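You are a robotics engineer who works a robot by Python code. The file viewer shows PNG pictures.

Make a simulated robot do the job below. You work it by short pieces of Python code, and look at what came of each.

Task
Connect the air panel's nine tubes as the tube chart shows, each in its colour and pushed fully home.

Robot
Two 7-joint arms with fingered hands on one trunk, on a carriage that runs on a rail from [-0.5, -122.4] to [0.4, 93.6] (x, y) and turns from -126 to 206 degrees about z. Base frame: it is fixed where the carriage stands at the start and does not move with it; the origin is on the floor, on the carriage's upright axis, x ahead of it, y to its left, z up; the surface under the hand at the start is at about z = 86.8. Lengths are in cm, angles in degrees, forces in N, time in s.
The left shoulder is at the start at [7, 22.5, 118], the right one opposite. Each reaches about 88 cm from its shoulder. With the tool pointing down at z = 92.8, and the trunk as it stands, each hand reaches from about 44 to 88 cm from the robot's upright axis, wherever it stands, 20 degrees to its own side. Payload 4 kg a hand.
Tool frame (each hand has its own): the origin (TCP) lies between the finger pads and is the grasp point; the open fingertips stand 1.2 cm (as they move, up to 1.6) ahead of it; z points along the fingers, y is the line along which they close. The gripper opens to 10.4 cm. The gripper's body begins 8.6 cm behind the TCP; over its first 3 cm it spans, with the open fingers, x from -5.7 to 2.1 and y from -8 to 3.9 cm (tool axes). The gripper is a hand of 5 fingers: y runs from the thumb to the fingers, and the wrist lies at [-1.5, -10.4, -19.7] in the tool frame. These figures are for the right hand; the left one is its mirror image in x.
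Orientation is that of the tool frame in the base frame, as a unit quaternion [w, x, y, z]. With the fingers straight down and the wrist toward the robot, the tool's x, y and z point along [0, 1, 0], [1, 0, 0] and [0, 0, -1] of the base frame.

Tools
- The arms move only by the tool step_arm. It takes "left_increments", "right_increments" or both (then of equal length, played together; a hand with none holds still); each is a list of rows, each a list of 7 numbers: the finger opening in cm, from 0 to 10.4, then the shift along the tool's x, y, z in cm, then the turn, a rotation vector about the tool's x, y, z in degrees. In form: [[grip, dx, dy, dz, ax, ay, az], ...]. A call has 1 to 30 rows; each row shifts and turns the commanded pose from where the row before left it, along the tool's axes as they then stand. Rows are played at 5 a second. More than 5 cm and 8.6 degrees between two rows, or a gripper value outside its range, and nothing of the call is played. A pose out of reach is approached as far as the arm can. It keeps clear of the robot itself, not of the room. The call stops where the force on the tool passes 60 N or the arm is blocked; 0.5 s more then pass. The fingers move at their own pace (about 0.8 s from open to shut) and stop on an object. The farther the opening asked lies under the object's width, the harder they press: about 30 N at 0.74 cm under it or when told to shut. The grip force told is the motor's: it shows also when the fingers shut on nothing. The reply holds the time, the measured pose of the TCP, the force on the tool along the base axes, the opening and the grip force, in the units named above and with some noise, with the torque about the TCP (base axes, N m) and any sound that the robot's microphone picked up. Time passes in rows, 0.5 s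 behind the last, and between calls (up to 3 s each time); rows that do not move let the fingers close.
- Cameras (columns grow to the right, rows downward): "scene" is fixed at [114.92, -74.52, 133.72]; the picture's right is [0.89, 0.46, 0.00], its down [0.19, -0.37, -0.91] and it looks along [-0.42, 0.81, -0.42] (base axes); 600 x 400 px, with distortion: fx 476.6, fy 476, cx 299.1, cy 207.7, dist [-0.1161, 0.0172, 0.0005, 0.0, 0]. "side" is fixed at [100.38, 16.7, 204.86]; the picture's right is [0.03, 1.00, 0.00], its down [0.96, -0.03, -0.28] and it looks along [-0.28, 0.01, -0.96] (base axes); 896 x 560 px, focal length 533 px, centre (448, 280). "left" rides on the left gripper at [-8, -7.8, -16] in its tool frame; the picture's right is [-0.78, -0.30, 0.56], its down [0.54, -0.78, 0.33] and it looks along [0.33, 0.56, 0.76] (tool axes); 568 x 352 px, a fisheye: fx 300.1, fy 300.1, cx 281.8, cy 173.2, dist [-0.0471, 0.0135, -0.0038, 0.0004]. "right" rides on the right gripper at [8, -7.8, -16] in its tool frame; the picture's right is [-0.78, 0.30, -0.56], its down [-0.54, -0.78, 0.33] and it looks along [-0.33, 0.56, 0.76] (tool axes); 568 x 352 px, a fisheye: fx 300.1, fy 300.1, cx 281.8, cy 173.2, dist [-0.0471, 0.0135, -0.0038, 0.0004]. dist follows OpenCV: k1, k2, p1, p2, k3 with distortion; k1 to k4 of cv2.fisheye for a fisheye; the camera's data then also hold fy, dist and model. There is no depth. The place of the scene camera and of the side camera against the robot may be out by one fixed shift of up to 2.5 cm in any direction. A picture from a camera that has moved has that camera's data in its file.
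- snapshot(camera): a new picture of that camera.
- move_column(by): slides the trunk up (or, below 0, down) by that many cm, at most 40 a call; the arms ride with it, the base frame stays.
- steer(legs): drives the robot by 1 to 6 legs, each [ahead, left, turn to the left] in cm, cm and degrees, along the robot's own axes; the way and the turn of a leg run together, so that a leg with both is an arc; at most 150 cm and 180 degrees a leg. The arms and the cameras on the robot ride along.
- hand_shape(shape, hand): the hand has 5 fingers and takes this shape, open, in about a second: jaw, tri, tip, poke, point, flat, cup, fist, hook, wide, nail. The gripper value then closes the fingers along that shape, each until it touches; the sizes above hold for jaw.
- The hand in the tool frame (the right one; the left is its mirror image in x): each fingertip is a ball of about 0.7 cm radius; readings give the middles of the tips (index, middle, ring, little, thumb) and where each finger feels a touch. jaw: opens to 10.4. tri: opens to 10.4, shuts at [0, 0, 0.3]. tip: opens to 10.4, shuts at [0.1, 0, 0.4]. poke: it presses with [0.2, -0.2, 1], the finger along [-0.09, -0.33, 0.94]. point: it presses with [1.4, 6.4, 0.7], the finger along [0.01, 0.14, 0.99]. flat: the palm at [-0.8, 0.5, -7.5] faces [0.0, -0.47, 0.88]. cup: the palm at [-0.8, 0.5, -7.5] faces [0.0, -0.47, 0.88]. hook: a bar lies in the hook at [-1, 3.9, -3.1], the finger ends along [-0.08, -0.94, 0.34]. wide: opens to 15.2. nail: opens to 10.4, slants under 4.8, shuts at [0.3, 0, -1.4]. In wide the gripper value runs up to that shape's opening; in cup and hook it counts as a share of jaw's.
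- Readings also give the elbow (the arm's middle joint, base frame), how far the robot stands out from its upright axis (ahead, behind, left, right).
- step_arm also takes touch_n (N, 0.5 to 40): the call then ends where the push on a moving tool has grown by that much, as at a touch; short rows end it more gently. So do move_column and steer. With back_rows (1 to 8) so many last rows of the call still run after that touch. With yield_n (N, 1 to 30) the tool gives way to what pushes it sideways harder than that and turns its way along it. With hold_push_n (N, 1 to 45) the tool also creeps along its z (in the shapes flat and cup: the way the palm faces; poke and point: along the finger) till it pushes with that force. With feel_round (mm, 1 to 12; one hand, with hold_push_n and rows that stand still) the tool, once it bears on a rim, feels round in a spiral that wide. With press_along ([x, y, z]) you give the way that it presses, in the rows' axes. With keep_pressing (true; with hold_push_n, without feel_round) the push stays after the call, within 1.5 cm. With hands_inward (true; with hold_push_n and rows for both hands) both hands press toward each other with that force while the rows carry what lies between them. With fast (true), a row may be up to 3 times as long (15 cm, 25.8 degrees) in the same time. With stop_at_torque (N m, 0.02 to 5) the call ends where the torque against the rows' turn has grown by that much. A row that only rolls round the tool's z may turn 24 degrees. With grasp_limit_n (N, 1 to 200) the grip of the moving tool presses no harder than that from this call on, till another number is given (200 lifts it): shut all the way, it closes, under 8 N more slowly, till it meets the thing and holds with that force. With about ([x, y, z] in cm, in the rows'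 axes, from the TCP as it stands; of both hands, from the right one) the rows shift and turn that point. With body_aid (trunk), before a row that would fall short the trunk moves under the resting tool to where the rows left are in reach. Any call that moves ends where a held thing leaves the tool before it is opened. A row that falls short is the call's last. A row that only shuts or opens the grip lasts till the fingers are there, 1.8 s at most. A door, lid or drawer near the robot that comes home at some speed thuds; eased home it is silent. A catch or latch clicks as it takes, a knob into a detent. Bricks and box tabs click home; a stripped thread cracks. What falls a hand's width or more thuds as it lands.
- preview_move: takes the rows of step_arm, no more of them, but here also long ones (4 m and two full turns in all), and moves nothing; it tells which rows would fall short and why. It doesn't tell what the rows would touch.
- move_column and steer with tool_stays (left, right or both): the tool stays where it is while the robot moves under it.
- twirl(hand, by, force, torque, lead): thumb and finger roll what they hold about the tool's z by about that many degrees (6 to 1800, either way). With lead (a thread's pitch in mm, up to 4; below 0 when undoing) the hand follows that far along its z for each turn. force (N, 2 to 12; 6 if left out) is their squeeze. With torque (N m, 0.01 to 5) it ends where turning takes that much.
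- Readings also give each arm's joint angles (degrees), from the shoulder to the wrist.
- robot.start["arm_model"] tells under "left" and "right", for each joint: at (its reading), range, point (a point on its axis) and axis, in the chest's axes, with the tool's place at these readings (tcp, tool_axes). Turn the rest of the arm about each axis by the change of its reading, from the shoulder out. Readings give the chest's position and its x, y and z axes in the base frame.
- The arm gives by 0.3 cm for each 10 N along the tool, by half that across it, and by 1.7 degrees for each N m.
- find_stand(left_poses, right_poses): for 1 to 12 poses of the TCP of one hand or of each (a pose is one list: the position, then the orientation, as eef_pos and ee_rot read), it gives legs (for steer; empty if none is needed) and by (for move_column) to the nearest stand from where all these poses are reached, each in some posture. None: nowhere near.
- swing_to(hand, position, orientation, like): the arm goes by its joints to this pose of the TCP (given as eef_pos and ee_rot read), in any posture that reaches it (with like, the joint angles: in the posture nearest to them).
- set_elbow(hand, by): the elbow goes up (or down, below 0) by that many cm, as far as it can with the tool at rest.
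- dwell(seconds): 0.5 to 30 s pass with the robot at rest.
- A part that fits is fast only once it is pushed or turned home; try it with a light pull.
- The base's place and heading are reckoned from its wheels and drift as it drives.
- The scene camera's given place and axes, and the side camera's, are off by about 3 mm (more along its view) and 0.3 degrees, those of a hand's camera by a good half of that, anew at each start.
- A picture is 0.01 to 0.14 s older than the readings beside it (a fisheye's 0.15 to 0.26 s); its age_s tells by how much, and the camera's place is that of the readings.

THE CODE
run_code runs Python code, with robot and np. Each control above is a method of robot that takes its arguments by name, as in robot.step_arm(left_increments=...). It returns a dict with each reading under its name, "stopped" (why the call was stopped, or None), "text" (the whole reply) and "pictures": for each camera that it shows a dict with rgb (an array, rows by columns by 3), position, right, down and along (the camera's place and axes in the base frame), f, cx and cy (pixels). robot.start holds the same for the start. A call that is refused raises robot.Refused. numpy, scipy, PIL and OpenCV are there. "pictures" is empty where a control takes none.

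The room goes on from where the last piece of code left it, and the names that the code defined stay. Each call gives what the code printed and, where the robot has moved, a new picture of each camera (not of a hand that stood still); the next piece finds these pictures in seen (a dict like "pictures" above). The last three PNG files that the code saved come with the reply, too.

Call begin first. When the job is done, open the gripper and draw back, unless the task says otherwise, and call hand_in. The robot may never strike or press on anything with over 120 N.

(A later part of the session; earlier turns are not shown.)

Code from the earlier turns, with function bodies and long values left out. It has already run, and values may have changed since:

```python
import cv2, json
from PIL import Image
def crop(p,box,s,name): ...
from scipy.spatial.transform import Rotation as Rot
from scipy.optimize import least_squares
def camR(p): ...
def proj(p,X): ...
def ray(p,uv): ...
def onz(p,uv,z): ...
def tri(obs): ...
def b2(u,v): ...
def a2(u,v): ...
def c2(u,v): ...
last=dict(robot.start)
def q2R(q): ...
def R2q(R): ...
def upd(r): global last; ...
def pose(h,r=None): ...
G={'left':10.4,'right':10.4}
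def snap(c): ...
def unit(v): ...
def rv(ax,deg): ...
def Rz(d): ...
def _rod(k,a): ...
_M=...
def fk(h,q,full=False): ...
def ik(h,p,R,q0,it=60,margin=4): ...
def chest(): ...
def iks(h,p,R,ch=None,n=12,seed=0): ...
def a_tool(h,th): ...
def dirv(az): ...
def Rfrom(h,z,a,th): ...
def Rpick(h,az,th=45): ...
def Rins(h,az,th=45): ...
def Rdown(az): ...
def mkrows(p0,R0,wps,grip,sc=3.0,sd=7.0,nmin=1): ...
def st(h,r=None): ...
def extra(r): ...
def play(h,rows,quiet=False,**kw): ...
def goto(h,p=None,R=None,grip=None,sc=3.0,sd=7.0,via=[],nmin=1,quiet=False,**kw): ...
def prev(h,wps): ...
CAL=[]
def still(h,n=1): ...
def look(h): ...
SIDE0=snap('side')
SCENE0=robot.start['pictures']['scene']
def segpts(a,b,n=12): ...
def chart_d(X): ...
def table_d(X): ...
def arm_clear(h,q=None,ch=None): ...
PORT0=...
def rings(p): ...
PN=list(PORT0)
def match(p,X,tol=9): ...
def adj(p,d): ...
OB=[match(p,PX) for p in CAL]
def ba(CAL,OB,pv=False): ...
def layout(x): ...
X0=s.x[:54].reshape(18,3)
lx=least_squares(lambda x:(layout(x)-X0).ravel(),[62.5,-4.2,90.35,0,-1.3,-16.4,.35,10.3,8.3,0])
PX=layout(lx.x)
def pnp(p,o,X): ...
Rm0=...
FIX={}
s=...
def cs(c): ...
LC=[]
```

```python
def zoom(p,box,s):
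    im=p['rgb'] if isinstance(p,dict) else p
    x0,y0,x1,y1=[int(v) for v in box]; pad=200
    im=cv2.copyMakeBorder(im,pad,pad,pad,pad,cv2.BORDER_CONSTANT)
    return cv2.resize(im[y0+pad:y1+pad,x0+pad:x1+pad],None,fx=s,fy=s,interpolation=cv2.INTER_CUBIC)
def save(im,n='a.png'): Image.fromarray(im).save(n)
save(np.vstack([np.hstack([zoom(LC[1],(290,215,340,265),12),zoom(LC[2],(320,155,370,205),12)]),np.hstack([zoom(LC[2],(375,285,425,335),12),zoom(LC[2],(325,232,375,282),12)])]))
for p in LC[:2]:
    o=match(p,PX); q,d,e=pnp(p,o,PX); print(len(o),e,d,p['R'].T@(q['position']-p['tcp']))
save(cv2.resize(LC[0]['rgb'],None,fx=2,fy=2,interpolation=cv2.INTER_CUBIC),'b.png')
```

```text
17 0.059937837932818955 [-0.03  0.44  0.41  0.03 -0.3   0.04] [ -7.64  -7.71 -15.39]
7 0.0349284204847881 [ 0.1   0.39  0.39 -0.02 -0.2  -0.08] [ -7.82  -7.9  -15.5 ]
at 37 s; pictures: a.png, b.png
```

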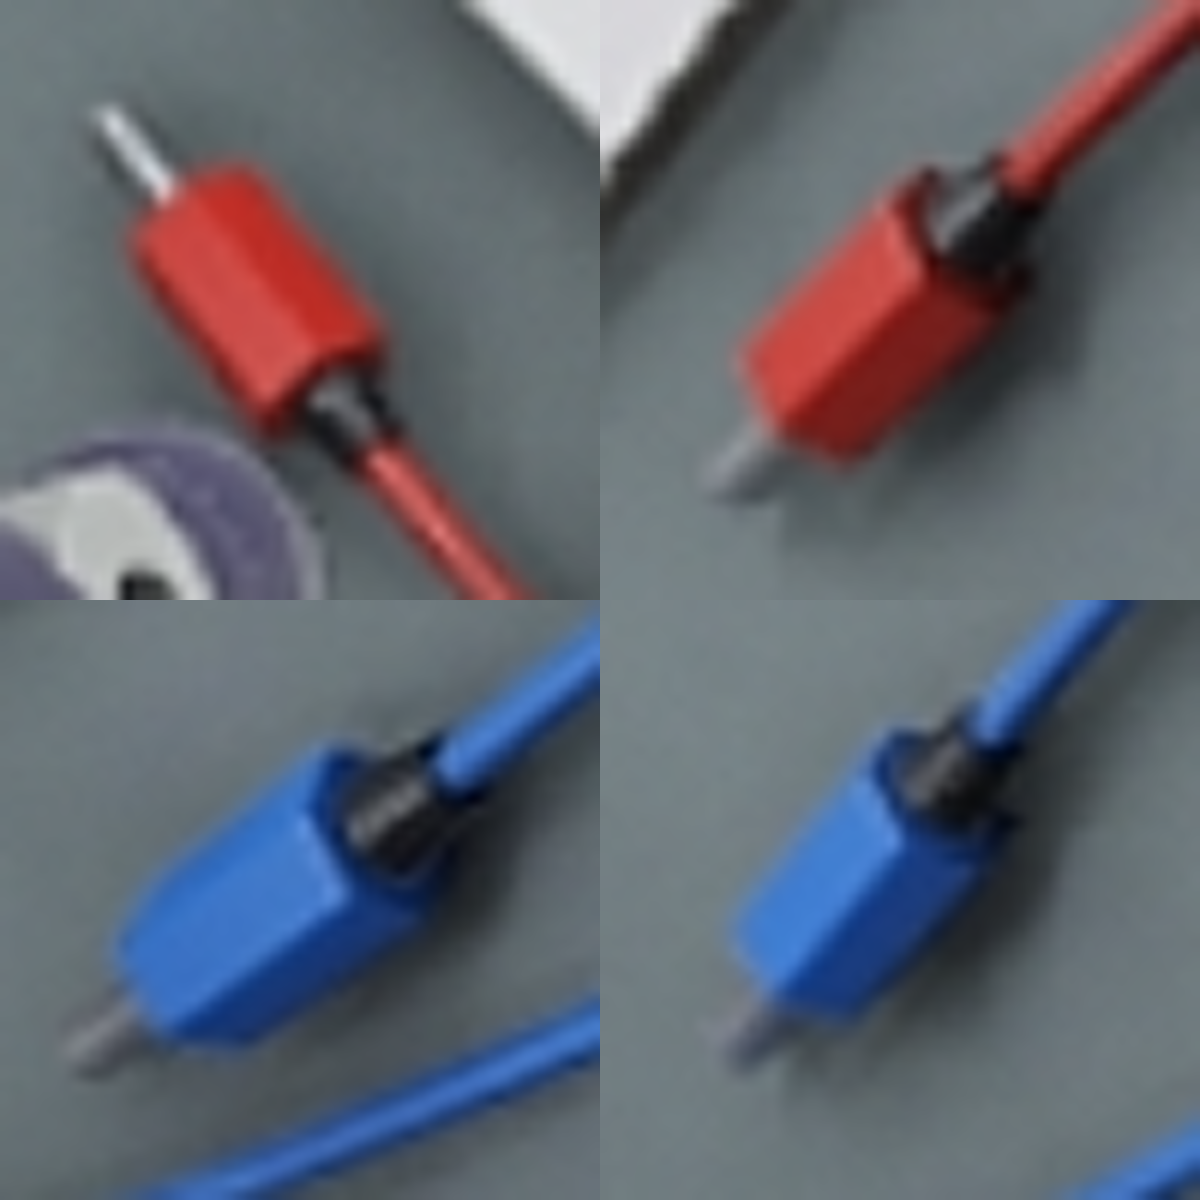

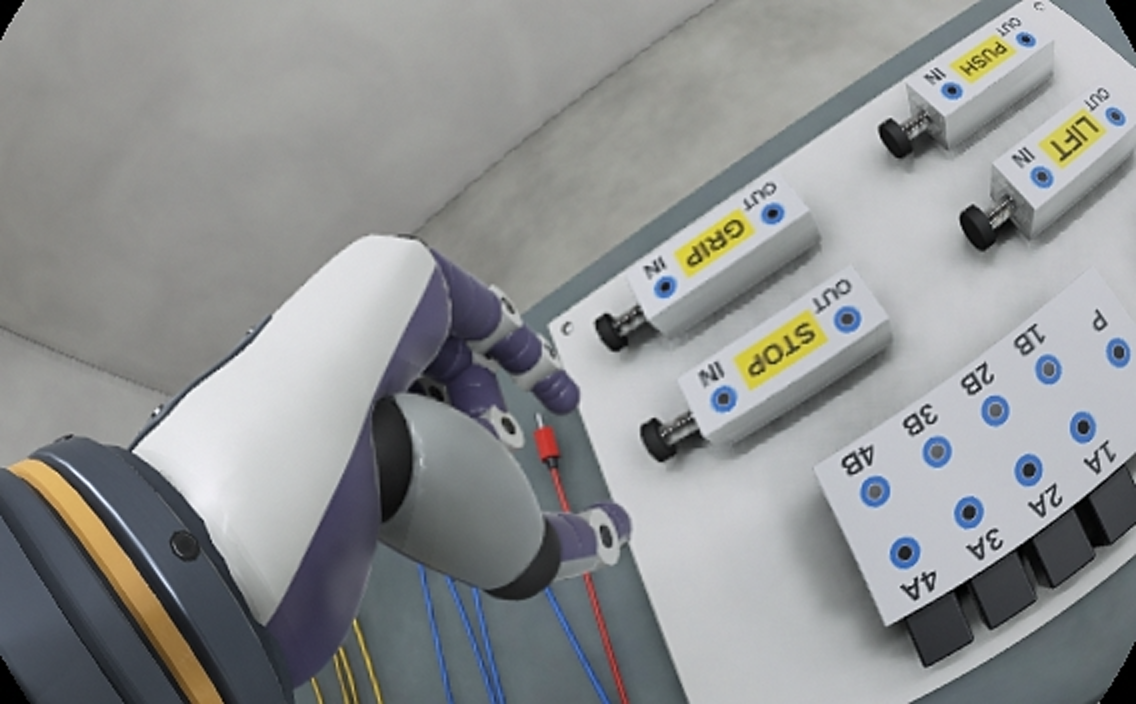

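```python
DC={'left':np.array([0.03,0.41,0.4,0,-0.25,0]),'right':np.array([-0.19,0.16,-0.31,0.15,-0.12,-0.04])}
L0=pnp(LC[0],match(LC[0],PX),PX)[0]; L1=pnp(LC[1],match(LC[1],PX),PX)[0]; L2=adj(LC[2],DC['left'])
SD=adj(SIDE0,FIX['side'])
def zz(box,s,u,v): return (box[0]+(u+.5)/s-.5,box[1]+(v+.5)/s-.5)
tip=tri([(L1,zz((290,215),12,103,112)),(L2,zz((320,155),12,715-600,490)),(SD,c2(178,928))]); print('tip',tip)
bo=tri([(L1,zz((290,215),12,378,450)),(L2,zz((320,155),12,1015-600,190)),(SD,c2(179,853))]); print('boot end',bo)
print('plate corner',tri([(L0,(549/2,324/2)),(L1,(573/2,347/2)),(SD,b2(1207,804))]))
def score(im,col):
    im=im.astype(float); r,g,b=im[...,0],im[...,1],im[...,2]; s=r+g+b+40
    if col=='red': return (r-np.maximum(g,b))/s/0.14
    if col=='blue': return (b-r)/s/0.17
    if col=='yellow': return (np.minimum(r,g)-b)/s/0.14
DIM=dict(r=0.75,L=2.2,pin=1.4,boot=0.7)
def basis(a,up=(0,0,1)):
    a=unit(a); up=np.array(up,float)
    if abs(a@up)>0.95: up=np.array([1.,0,0])
    u=unit(np.cross(up,a)); return a,u,np.cross(a,u)
def hexpts(c,a,roll=0,r=None,L=None,up=(0,0,1)):
    r=r or DIM['r']; L=L or DIM['L']; a,u,v=basis(a,up); t=np.radians(roll+60*np.arange(6))
    ring=r*(np.outer(np.cos(t),u)+np.outer(np.sin(t),v)); return np.vstack([c+a*L/2+ring,c-a*L/2+ring])
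def blob(p,col,uv,R=28,s=4,th=1.0,op=0):
    box=(int(uv[0])-R,int(uv[1])-R,int(uv[0])+R,int(uv[1])+R)
    z=zoom(p,box,s); m=(score(z,col)>th).astype(np.uint8)
    if op: m=cv2.morphologyEx(m,cv2.MORPH_OPEN,cv2.getStructuringElement(cv2.MORPH_ELLIPSE,(int(op*s)|1,)*2))
    n,lab=cv2.connectedComponents(m); 
    if n<2: return None
    yy,xx=np.nonzero(m); c=((uv[0]-box[0]+.5)*s,(uv[1]-box[1]+.5)*s); j=np.argmin((xx-c[0])**2+(yy-c[1])**2)
    mm=(lab==lab[yy[j],xx[j]]).astype(np.uint8)
    ct=max(cv2.findContours(mm,cv2.RETR_EXTERNAL,cv2.CHAIN_APPROX_NONE)[0],key=len)[:,0].astype(float)
    return (ct+.5)/s-.5+box[:2]
ANG=np.radians(np.arange(0,360,10)); DIRS=np.c_[np.cos(ANG),np.sin(ANG)]
def supp(pts): return (pts@DIRS.T).max(0)
views=[L0,L1,L2]; c0=(tip[0]+bo[0])/2; c0[0]-=0.35
cts=[blob(p,'red',proj(p,c0)[0],op=0) for p in views]
def f(x): return np.concatenate([supp(proj(p,hexpts(x[:3]+(x[7:10] if p is L2 else 0),dirv(x[3]),x[4],x[5],x[6])))-supp(ct) for p,ct in zip(views,cts)]+[x[7:10]*2])
s=least_squares(f,np.r_[c0,0,0,.75,2.2,0,0,0],loss='soft_l1',f_scale=.5); print(s.x,np.abs(s.fun).mean())
def draw(p,c,a,roll=0,R=25,s=10,ct=None,up=(0,0,1),extra=None,ctr=None):
    u=proj(p,c)[0] if ctr is None else ctr; box=(int(u[0])-R,int(u[1])-R,int(u[0])+R,int(u[1])+R); z=zoom(p,box,s).copy()
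    T=lambda X:np.round((proj(p,X)-box[:2]+.5)*s-.5).astype(int)
    a=unit(a); H=T(hexpts(c,a,roll,up=up))
    cv2.polylines(z,[cv2.convexHull(H.astype(np.int32))],True,(0,255,0),1)
    e=T([c+a*(DIM['L']/2+DIM['pin']),c+a*DIM['L']/2,c-a*DIM['L']/2,c-a*(DIM['L']/2+DIM['boot'])])
    for q in e: cv2.circle(z,tuple(int(v) for v in q),3,(255,0,255),-1)
    if extra is not None:
        for q in T(extra): cv2.drawMarker(z,tuple(int(v) for v in q),(255,128,0),cv2.MARKER_CROSS,12,1)
    if ct is not None:
        for q in np.round((ct[::3]-box[:2]+.5)*s-.5).astype(int): cv2.circle(z,tuple(int(v) for v in q),0,(255,255,255),-1)
    return z
DIM['r'],DIM['L']=s.x[5],s.x[6]
save(np.hstack([draw(p,s.x[:3]+(s.x[7:10] if p is L2 else 0),dirv(s.x[3]),s.x[4],ct=ct) for p,ct in zip(views,cts)]))
```

```text
tip (array([80.87, 24.39, 86.74]), [2.272094055889682, 2.4383067517360706, 0.06884288571048348])
boot end (array([76.6 , 24.62, 86.63]), [2.6018674584421855, 2.8178376957738287, 0.11070606886906408])
plate corner (array([87.09, 21.25, 85.92]), [0.6885839414588515, 0.6001951926438998, 0.16793207833559018])
[78.41 24.49 86.24 -3.01  8.03  0.71  2.04  0.77 -0.34 -0.04] 0.21779876207201815
at 37 s; pictures: a.png
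```

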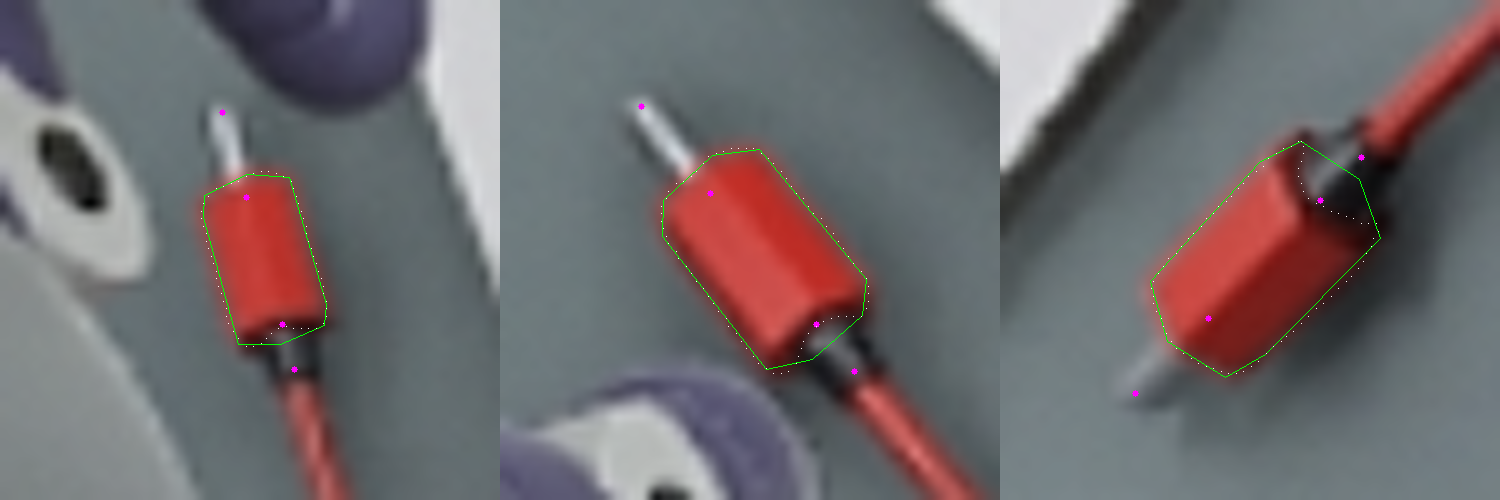

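```python
def sim(h,wps,q=None,ch=None,p0=None,R0=None):
    c,Rc=ch or chest(); q=np.array(last[h+'_joint angles'] if q is None else q,float)
    if p0 is None: p0,R0=pose(h)
    rg=_M[h][5]; worst=99; cl=99; tb=99; err=0
    for p1,R1 in wps:
        p1=np.array(p1,float); w=Rot.from_matrix(R0.T@R1).as_rotvec(); n=int(max(np.linalg.norm(p1-p0)/4,np.degrees(np.linalg.norm(w))/10))+1
        for t in np.arange(1,n+1)/n:
            q,e=ik(h,Rc.T@(p0+t*(p1-p0)-c),Rc.T@R0@Rot.from_rotvec(w*t).as_matrix(),q,it=25,margin=2); err=max(err,e)
            worst=min(worst,np.minimum(q-rg[:,0],rg[:,1]-q).min()); a,b=arm_clear(h,q,(c,Rc)); cl=min(cl,a); tb=min(tb,b)
        p0,R0=p1,R1
    return dict(err=round(float(err),3),lim=round(float(worst)),chart=cl,table=tb,q=q.round())
h='left'
W=[([72,14,102],Rpick(h,-30,55)),([66,6,100],Rdown(-30)),([64,2,97],Rins(h,-90)),([74,6,96],Rins(h,-90)),([66,4,97],Rins(h,-60)),([70,10,97],Rins(h,-30)),([68,14,100],Rdown(30))]
for i in range(len(W)): print(sim(h,W[:i+1]))
print(prev(h,W))
```

```text
{'err': 0.0, 'lim': 32, 'chart': 14.3, 'table': 22.0, 'q': array([  64.,   19.,  -37.,   45.,   88.,  -83., -121.])}
{'err': 0.0, 'lim': 32, 'chart': 10.7, 'table': 16.3, 'q': array([ 52.,  17., -43.,  82.,  39., -75.,  10.])}
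{'err': 0.0, 'lim': 32, 'chart': 6.8, 'table': 7.7, 'q': array([ 30.,  13., -25.,  88.,  42., -57.,  39.])}
{'err': 0.0, 'lim': 32, 'chart': 6.8, 'table': 7.7, 'q': array([ 46.,  10., -23.,  57.,  55., -51.,  20.])}
{'err': 0.0, 'lim': 29, 'chart': 1.0, 'table': 5.5, 'q': array([ 24.,   6., -24.,  95.,   3., -61.,  74.])}
{'err': 0.0, 'lim': 18, 'chart': -2.4, 'table': 5.4, 'q': array([ 26.,  -5., -19.,  87., -28., -68.,  96.])}
{'err': 0.0, 'lim': 18, 'chart': -2.4, 'table': 5.4, 'q': array([ 45.,   3., -26.,  79.,  -8., -96.,  49.])}
every row is in reach
left fingertips at the last pose, as now bent (base frame): [[70.0, 15.3, 99.5], [67.2, 14.6, 104.6], [66.1, 15.9, 105.4], [65.5, 16.8, 106.0], [65.8, 12.8, 99.6]]
at 37 s; pictures: scene, side
```

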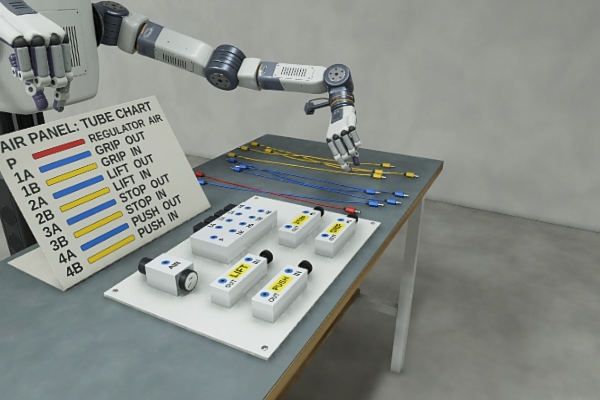

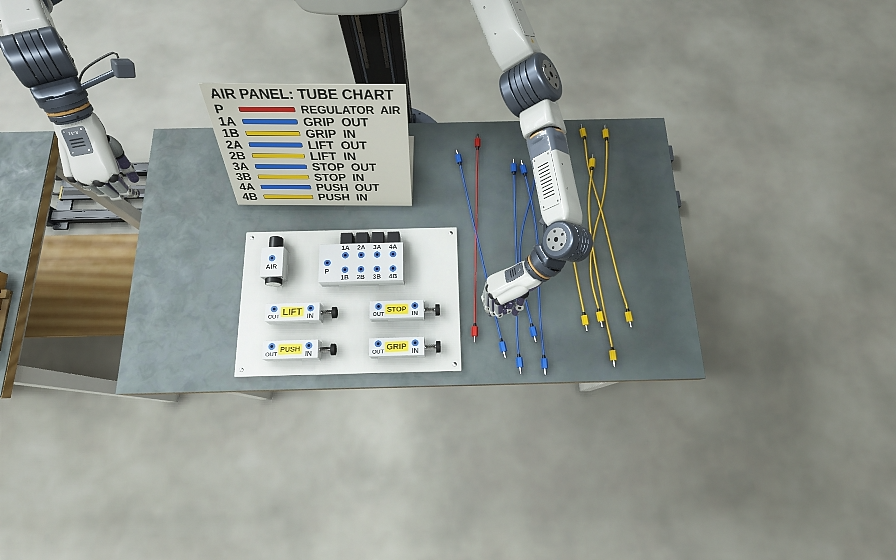

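```python
W=[([72,14,102],Rpick(h,-30,55)),([70,8,100],Rpick(h,-40,70)),([66,6,100],Rdown(-30)),([64,2,97],Rins(h,-90)),([74,6,96],Rins(h,-90)),([72,6,97],Rins(h,-120)),([72,10,98],Rins(h,-60))]
for p_,R_ in W:
    print(sim(h,[(p_,R_)]))
    goto(h,p_,R_); LC.append(look(h)); print(st(h),last['left_elbow'],arm_clear(h))
    if arm_clear(h)[0]<3: break
ims=[p['rgb'] for p in LC[3:]]; ims+= [ims[0]*0]*(8-len(ims))
save(np.vstack([np.hstack(ims[i:i+2]) for i in range(0,8,2)]))
```

```text
{'err': 0.0, 'lim': 32, 'chart': 14.3, 'table': 22.0, 'q': array([  64.,   19.,  -37.,   45.,   88.,  -83., -121.])}
left p=[ 72.21  14.11 102.13] F=[0.1, 0.4, 0.5] w=3.24 gf=0.1 q=[64.2, 19.2, -37.6, 45.2, 88.6, -82.8, -121.0] stop=None [36.93, 32.45, 115.78] (14.6, 22.9)
{'err': 0.008, 'lim': 5, 'chart': 10.1, 'table': 25.4, 'q': array([  80.,   -0.,  -46.,    7.,   85.,  -92., -133.])}
  goto off 0.41 0.1 left p=[ 69.61   8.05 100.13] F=[-0.7, -0.4, -0.5] w=3.24 gf=0.0 q=[78.4, 0.0, -40.5, 8.4, 80.5, -92.9, -132.1] stop=None
left p=[ 69.79   7.95 100.03] F=[-0.7, 0.0, -0.4] w=3.24 gf=0.0 q=[78.6, -0.1, -40.6, 8.0, 80.5, -92.8, -132.3] stop=None [40.36, 21.15, 123.83] (10.2, 26.3)
{'err': 0.0, 'lim': 25, 'chart': 10.3, 'table': 16.1, 'q': array([ 50.,  16., -41.,  82.,  38., -76.,   9.])}
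left p=[66.1   6.01 99.78] F=[-0.8, 0.1, 0.0] w=3.24 gf=0.1 q=[53.5, 18.6, -46.4, 81.9, 41.4, -73.1, 12.0] stop=None [34.16, 31.94, 109.86] (11.5, 17.3)
{'err': 0.0, 'lim': 39, 'chart': 7.6, 'table': 8.6, 'q': array([ 32.,  16., -29.,  87.,  44., -55.,  42.])}
left p=[63.86  1.97 96.89] F=[-0.4, 0.1, -0.9] w=3.24 gf=0.0 q=[31.6, 15.6, -28.2, 88.0, 43.5, -55.4, 41.7] stop=None [25.65, 30.82, 101.25] (7.5, 8.5)
{'err': 0.0, 'lim': 35, 'chart': 9.1, 'table': 10.0, 'q': array([ 47.,  12., -27.,  57.,  58., -49.,  21.])}
left p=[74.03  6.05 96.19] F=[-0.6, 1.1, 0.4] w=3.24 gf=0.1 q=[46.5, 11.6, -26.3, 57.3, 57.4, -49.6, 20.9] stop=None [32.34, 28.66, 106.67] (10.8, 13.9)
{'err': 0.002, 'lim': 5, 'chart': 9.0, 'table': 15.3, 'q': array([ 71.,   3., -23.,   7.,  81., -69., -33.])}
left p=[71.85  5.98 97.07] F=[0.9, -0.8, 0.0] w=3.24 gf=0.1 q=[67.4, 4.1, -22.2, 13.9, 79.3, -69.4, -29.2] stop=None [39.0, 24.36, 117.23] (8.8, 17.0)
{'err': 0.001, 'lim': 34, 'chart': 8.1, 'table': 9.0, 'q': array([ 34.,  13., -25.,  84.,  15., -55.,  71.])}
left p=[72.07 10.08 97.99] F=[-0.8, -0.1, 0.6] w=3.24 gf=0.0 q=[33.1, 11.8, -22.8, 83.5, 14.5, -54.9, 69.0] stop=None [26.64, 28.67, 101.25] (7.6, 8.7)
at 55 s; pictures: scene, left, side, a.png
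```

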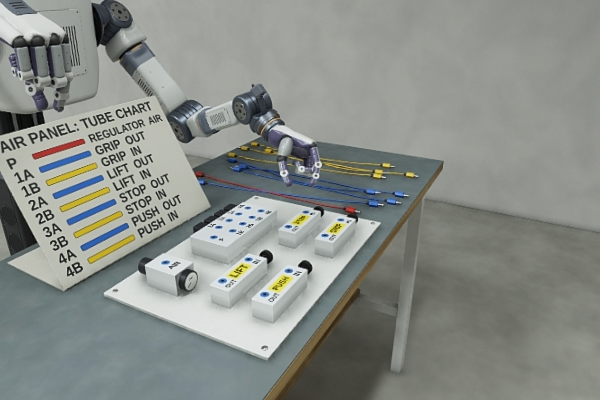

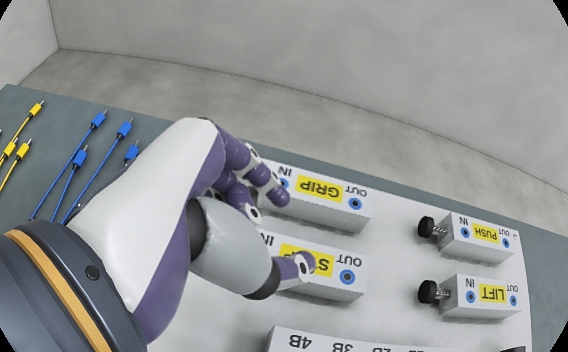

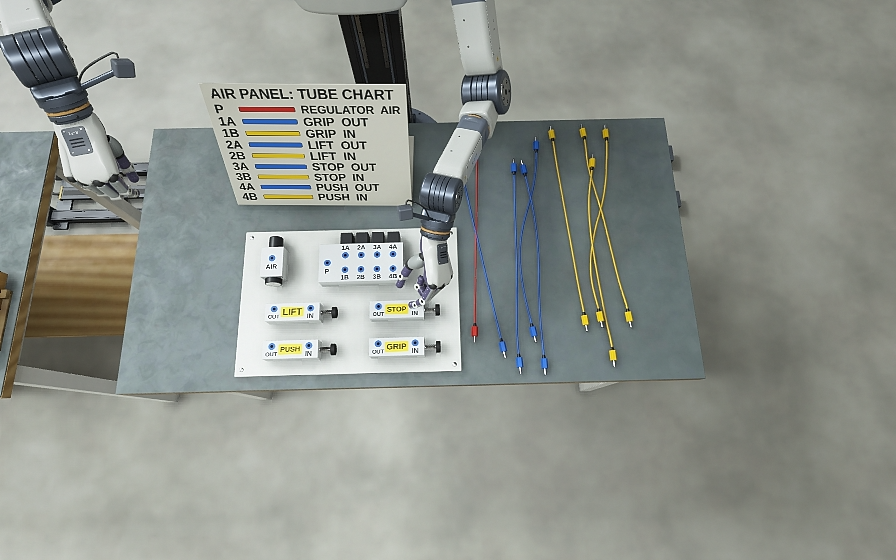

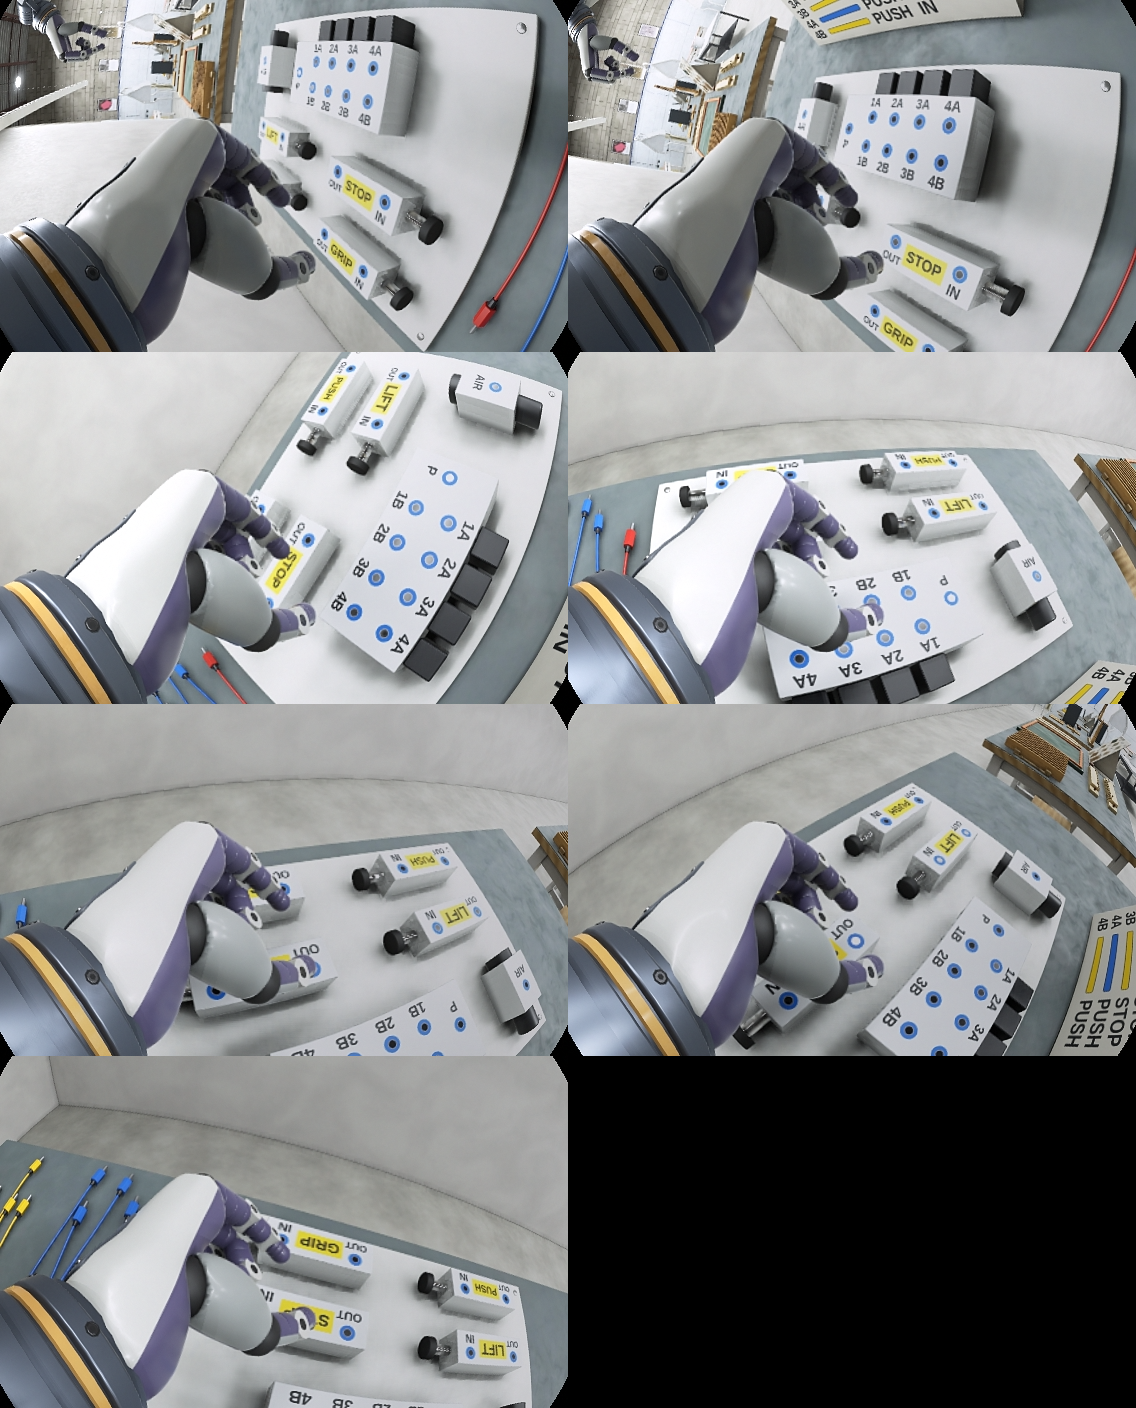

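```python
def T4(p,R): T=np.eye(4); T[:3,:3]=R; T[:3,3]=p; return T
def v2T(x): return T4(x[:3],Rot.from_rotvec(np.radians(x[3:6])).as_matrix())
def T2v(T): return np.r_[T[:3,3],np.degrees(Rot.from_matrix(T[:3,:3]).as_rotvec())]
def camT(p): return T4(p['position'],camR(p).T)
def withT(p,T):
    q=dict(p); q['position']=T[:3,3].copy(); q['right'],q['down'],q['along']=T[:3,:3].T; return q
inv=np.linalg.inv
DAT={'left':[],'right':[]}
for p in CAL+LC:
    o=match(adj(p,DC[p['cam']]),PX,12)
    if len(o)<5: continue
    q,d,e=pnp(p,o,PX); print(p['cam'],len(o),round(e,2),d,q['position']-p['position'])
    if e<0.2: DAT[p['cam']].append((p,q))
HE={}
PC=np.array([70,-3,90.])
for h in DAT:
    X0=np.mean([inv(T4(p['tcp'],p['R']))@camT(p) for p,q in DAT[h]],0); u,_,vt=np.linalg.svd(X0[:3,:3]); X0[:3,:3]=u@vt
    print(h,'nominal',X0[:3,3])
    for src in('tcp','cam'):
        def f(x):
            r=[]
            for p,q in DAT[h]:
                Tt=T4(p['tcp'],p['R']) if src=='tcp' else camT(p)@inv(X0)
                Tt=T4(x[6:9],np.eye(3))@Tt
                r.append(T2v(inv(Tt)@camT(q)@inv(X0@v2T(x[:6])))/[.1,.1,.1,.15,.15,.15])
            return np.r_[np.concatenate(r),x[:6]/[.2,.2,.3,.2,.2,.2],x[6:]/.5]
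        s=least_squares(f,np.zeros(9)); e=s.fun[:-9].reshape(-1,6)*[.1,.1,.1,.15,.15,.15]
        print(src,s.x,'res',e.std(0),(X0@v2T(s.x[:6]))[:3,3]); HE[h,src]=(X0,s.x)
```

```text
right 14 0.12 [-0.36  0.04 -0.56  0.33 -0.3  -0.04] [-0.45  0.45  0.22]
right 16 0.09 [-0.13  0.12 -0.24  0.2  -0.04 -0.11] [-0.26  0.11  0.07]
right 16 0.07 [-0.1   0.15 -0.44  0.12  0.06 -0.02] [-0.41 -0.04  0.23]
right 14 0.08 [-0.1   0.17 -0.28  0.14 -0.08 -0.02] [-0.3   0.13  0.1 ]
right 16 0.09 [-0.22  0.13 -0.21  0.19 -0.23  0.05] [-0.08  0.32 -0.  ]
right 8 0.06 [-0.27  0.23 -0.28  0.09 -0.04 -0.09] [ 0.03  0.45 -0.01]
right 8 0.1 [-0.3   0.25 -0.35 -0.04 -0.23 -0.06] [-0.19  0.49  0.01]
left 17 0.06 [-0.03  0.44  0.41  0.03 -0.3   0.04] [-0.1   0.39 -0.44]
left 7 0.03 [ 0.1   0.39  0.39 -0.02 -0.2  -0.08] [-0.02  0.28 -0.48]
left 10 0.07 [ 0.43  0.06  0.06  0.13 -0.25 -0.11] [ 0.02  0.15 -0.41]
left 12 0.06 [ 0.5   0.39  0.18 -0.02 -0.14 -0.08] [ 0.28  0.22 -0.55]
left 15 0.08 [ 0.21  0.38  0.4   0.02 -0.27 -0.06] [-0.03  0.22 -0.55]
left 12 0.11 [-0.26  0.38  0.25  0.17 -0.19 -0.03] [-0.08  0.22 -0.47]
left 5 0.03 [-0.26  0.63  0.4  -0.15 -0.31  0.17] [-0.19  0.22 -0.74]
left 12 0.08 [-0.25  0.49  0.31 -0.08 -0.37 -0.02] [-0.01  0.25 -0.58]
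left 6 0.06 [-0.24  0.35  0.51  0.04 -0.21 -0.01] [ 0.01  0.15 -0.65]
left nominal [ -8.06  -7.69 -16.01]
tcp [-0.04  0.15  0.06 -0.01  0.23  0.02 -0.03  0.15 -0.44] res [0.07 0.04 0.12 0.1  0.15 0.11] [ -7.92  -7.76 -15.94]
cam [-0.03  0.15  0.03 -0.01  0.23  0.02  0.01  0.16 -0.46] res [0.06 0.06 0.07 0.08 0.1  0.05] [ -7.94  -7.78 -15.96]
right nominal [  8.07  -7.79 -15.99]
tcp [-0.13  0.16 -0.37 -0.14  0.11  0.04  0.03  0.05 -0.07] res [0.11 0.06 0.04 0.12 0.18 0.09] [  8.21  -8.16 -16.15]
cam [-0.16  0.12 -0.36 -0.14  0.11  0.04 -0.02  0.01 -0.06] res [0.09 0.07 0.09 0.09 0.12 0.08] [  8.25  -8.13 -16.14]
at 55 s; pictures: none, as the robot has not moved
```

```python
XH={h:HE[h,'tcp'][0]@v2T(HE[h,'tcp'][1][:6]) for h in('left','right')}
WO={h:HE[h,'tcp'][1][6:].copy() for h in('left','right')}
def hc(h,dw=True):
    p=look(h) if dw else snap(h)
    return withT(p,T4(p['tcp']+WO[h],p['R'])@XH[h])
ZP=86.25
def find_plugs(p,z=ZP,cols=('red','blue','yellow')):
    s=4; im=cv2.resize(p['rgb'],None,fx=s,fy=s,interpolation=cv2.INTER_CUBIC); out=[]
    for col in cols:
        sc_=score(im,col); m=(sc_>1).astype(np.uint8)
        o=cv2.morphologyEx(m,cv2.MORPH_OPEN,cv2.getStructuringElement(cv2.MORPH_ELLIPSE,(19,19)))
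        n,lab,stt,cen=cv2.connectedComponentsWithStats(o)
        for i in range(1,n):
            A=stt[i,4]/s/s
            if not 30<A<110: continue
            uv=(cen[i]+.5)/s-.5; X=onz(p,uv,z)[0]
            if not(20<X[0]<92 and -58<X[1]<76): continue
            if X[0]<47 and -45<X[1]<12: continue
            best=[]
            for az in range(0,360,2):
                a=dirv(az); pts=np.vstack([X-a*t-[0,0,0.1*(t-2)] for t in np.arange(2.2,4.1,.3)])
                U=np.round((proj(p,pts)+.5)*s-.5).astype(int); best.append(np.clip(sc_[U[:,1],U[:,0]],0,2).mean())
            j=int(np.argmax(best)); out.append(dict(col=col,c=X,az=(j*2+180)%360-180,q=round(best[j],1),A=round(A)))
    return out
h='left'
goto(h,[62,30,108],Rdown(-30)); print(st(h))
PL=find_plugs(SD)
for d in PL: print(d)
def show_plugs(p,PL,box=(400,100,720,400),s=4):
    z=zoom(p,box,s).copy()
    for i,d in enumerate(PL):
        e=np.round((proj(p,[d['c'],d['c']+dirv(d['az'])*2.45])-box[:2]+.5)*s-.5).astype(int)
        cv2.line(z,tuple(map(int,e[0])),tuple(map(int,e[1])),(0,255,0),1); cv2.putText(z,str(i),(int(e[0][0])+14,int(e[0][1])),0,0.6,(255,255,255),2)
    return z
save(show_plugs(SD,PL))
```

```text
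left p=[ 61.96  29.96 107.92] F=[0.5, -0.3, 0.3] w=3.24 gf=0.1 q=[49.8, 47.3, -30.1, 92.0, 65.6, -79.1, -5.5] stop=None
{'col': 'red', 'c': array([30.47, 27.35, 86.25]), 'az': 176, 'q': np.float64(1.0), 'A': 48}
{'col': 'red', 'c': array([78.22, 24.55, 86.25]), 'az': -6, 'q': np.float64(1.8), 'A': 64}
{'col': 'blue', 'c': array([31.77, 41.92, 86.25]), 'az': 176, 'q': np.float64(1.2), 'A': 53}
{'col': 'blue', 'c': array([34.86, 22.48, 86.25]), 'az': -168, 'q': np.float64(1.3), 'A': 51}
{'col': 'blue', 'c': array([37.8 , 35.97, 86.25]), 'az': -116, 'q': np.float64(1.5), 'A': 56}
{'col': 'blue', 'c': array([38.34, 38.31, 86.25]), 'az': 64, 'q': np.float64(1.4), 'A': 57}
{'col': 'blue', 'c': array([78.67, 37.71, 86.25]), 'az': 6, 'q': np.float64(1.3), 'A': 66}
{'col': 'blue', 'c': array([81.9 , 30.65, 86.25]), 'az': 8, 'q': np.float64(1.3), 'A': 66}
{'col': 'blue', 'c': array([85.48, 34.17, 86.25]), 'az': 0, 'q': np.float64(1.4), 'A': 68}
{'col': 'blue', 'c': array([85.9 , 39.67, 86.25]), 'az': -2, 'q': np.float64(1.4), 'A': 70}
{'col': 'yellow', 'c': array([28.96, 59.66, 86.25]), 'az': 174, 'q': np.float64(1.3), 'A': 56}
{'col': 'yellow', 'c': array([28.83, 46.1 , 86.25]), 'az': -170, 'q': np.float64(1.2), 'A': 54}
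{'col': 'yellow', 'c': array([28.73, 53.96, 86.25]), 'az': -180, 'q': np.float64(1.0), 'A': 44}
{'col': 'yellow', 'c': array([37.04, 55.29, 86.25]), 'az': 168, 'q': np.float64(1.6), 'A': 70}
{'col': 'yellow', 'c': array([ 72.26, -18.01,  86.25]), 'az': -84, 'q': np.float64(1.6), 'A': 39}
{'col': 'yellow', 'c': array([ 72.66, -15.61,  86.25]), 'az': 100, 'q': np.float64(1.4), 'A': 45}
{'col': 'yellow', 'c': array([75.79, 53.28, 86.25]), 'az': 96, 'q': np.float64(1.3), 'A': 86}
{'col': 'yellow', 'c': array([75.99, 59.68, 86.25]), 'az': 10, 'q': np.float64(1.3), 'A': 73}
{'col': 'yellow', 'c': array([76.48, 49.67, 86.25]), 'az': -78, 'q': np.float64(1.4), 'A': 73}
{'col': 'yellow', 'c': array([ 80.67, -17.31,  86.25]), 'az': -116, 'q': np.float64(0.9), 'A': 40}
{'col': 'yellow', 'c': array([81.85,  5.39, 86.25]), 'az': -88, 'q': np.float64(1.7), 'A': 33}
{'col': 'yellow', 'c': array([84.58, 55.06, 86.25]), 'az': -2, 'q': np.float64(1.1), 'A': 75}
at 58 s; pictures: scene, left, side, a.png
```

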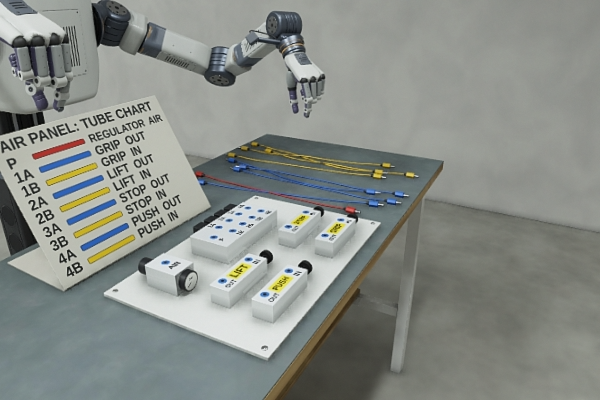

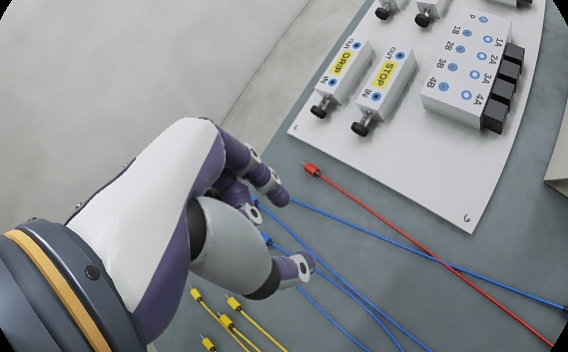

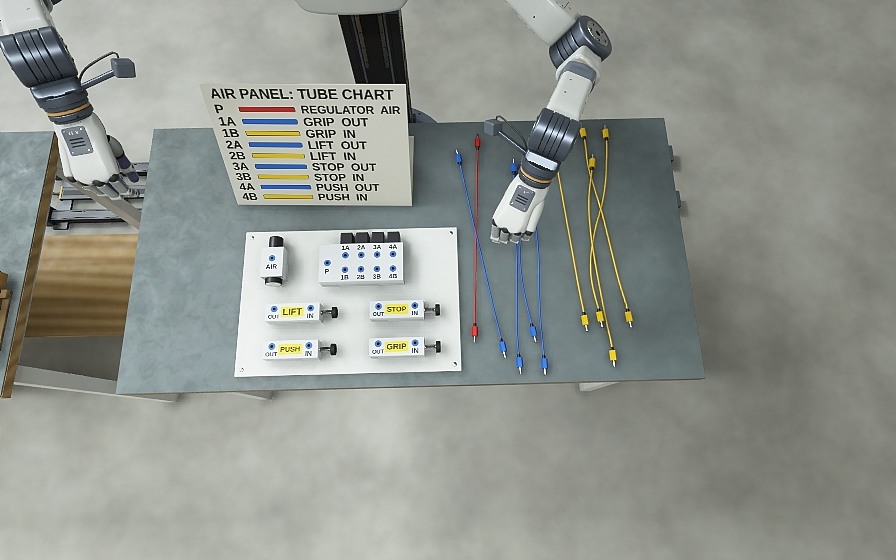

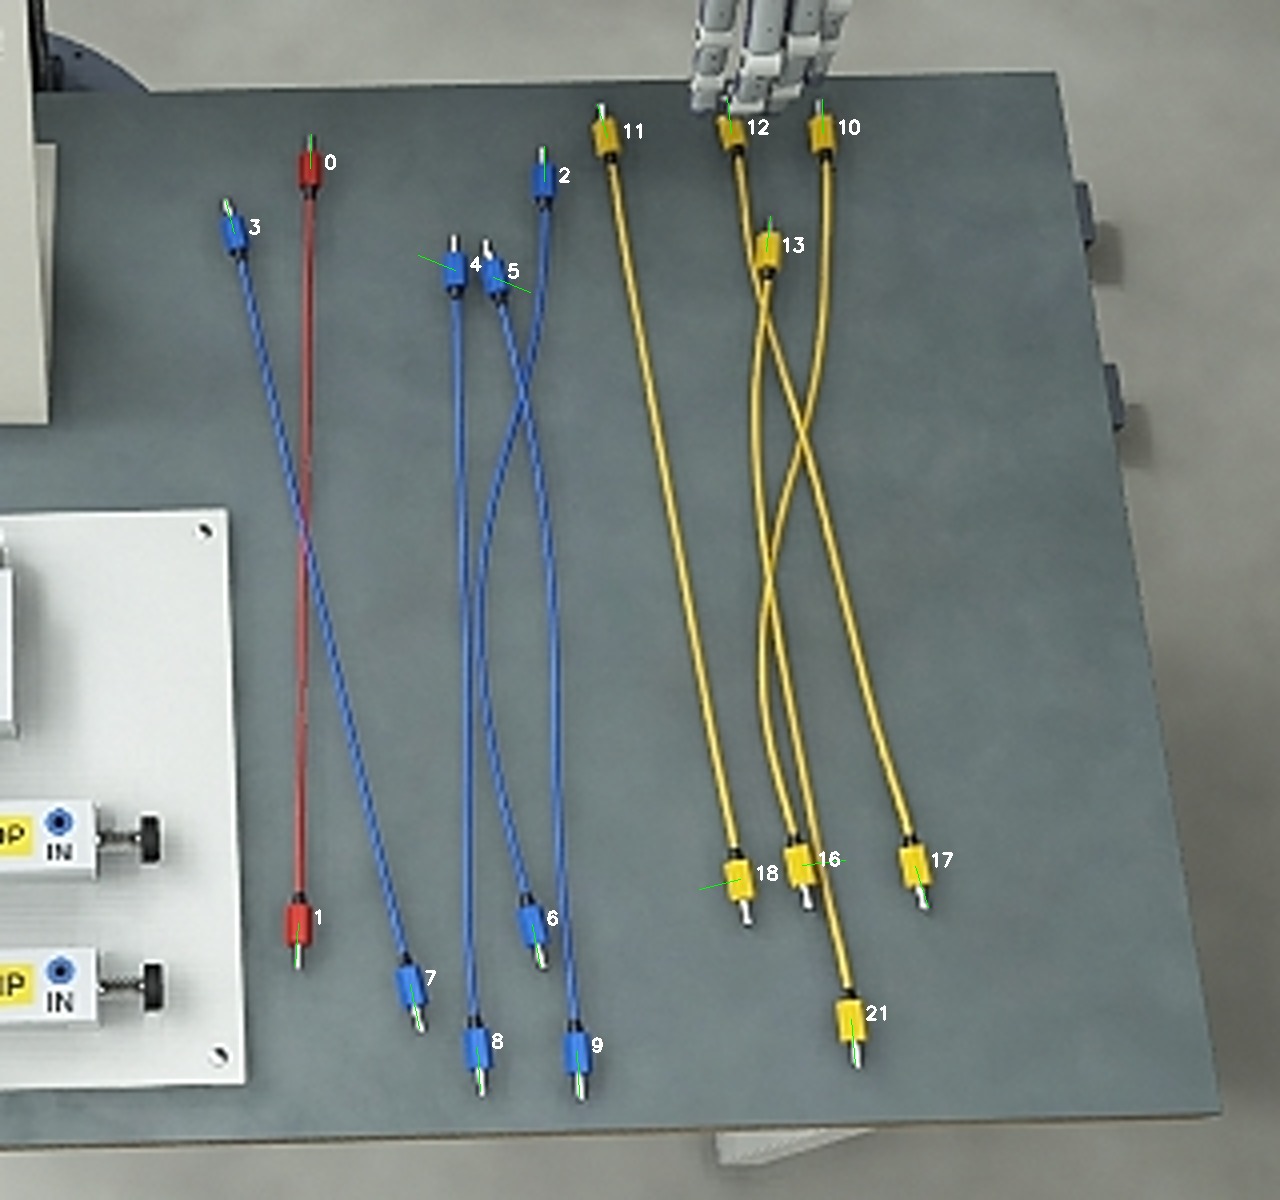

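```python
TIP=np.array([0,0,0.37])
def tcp_for(h,c,R): return np.array(c,float)-WO[h]-R@TIP
h='left'; c=PL[7]['c']; az=10; R_=Rpick(h,az); p_=tcp_for(h,c,R_)
W=[(p_+[-3,0,10],Rpick(h,az,55)),(p_+[0,0,3],R_),(p_,R_)]
print(sim(h,W))
goto(h,*W[1],via=W[:1],grip=3.0); p=hc(h); print(st(h),last['left_fingertips'],last['left_elbow'])
save(draw(p,c,dirv(az),R=60,s=8))
```

```text
{'err': 0.118, 'lim': 8, 'chart': 13.3, 'table': 9.3, 'q': array([  55.,   19.,  -30.,   24.,   91.,  -43., -133.])}
  >> ['left hand out of reach, approached as far as the arm can: row 12 (row 12: joint 4 at its end (1 is at the shoulder); short by 0.9 cm and 1.0 degrees)']
  goto off 0.77 1.5 left p=[81.16 30.32 90.51] F=[-0.5, -0.1, 0.0] w=3.12 gf=0.0 q=[67.3, 15.0, -24.1, 4.6, 88.0, -48.5, -140.5] stop=None
left p=[81.17 30.28 90.52] F=[-0.2, -0.5, -0.5] w=3.12 gf=0.0 q=[67.3, 14.9, -24.2, 4.6, 87.9, -48.5, -140.3] stop=None [[-0.04, 2.2, 0.44], [0.9, -0.42, -4.68], [2.5, -0.74, -5.6], [3.68, -0.75, -6.22], [-0.01, -2.32, 0.31]] [37.91, 30.58, 117.15]
at 61 s; pictures: scene, left, side, a.png
```

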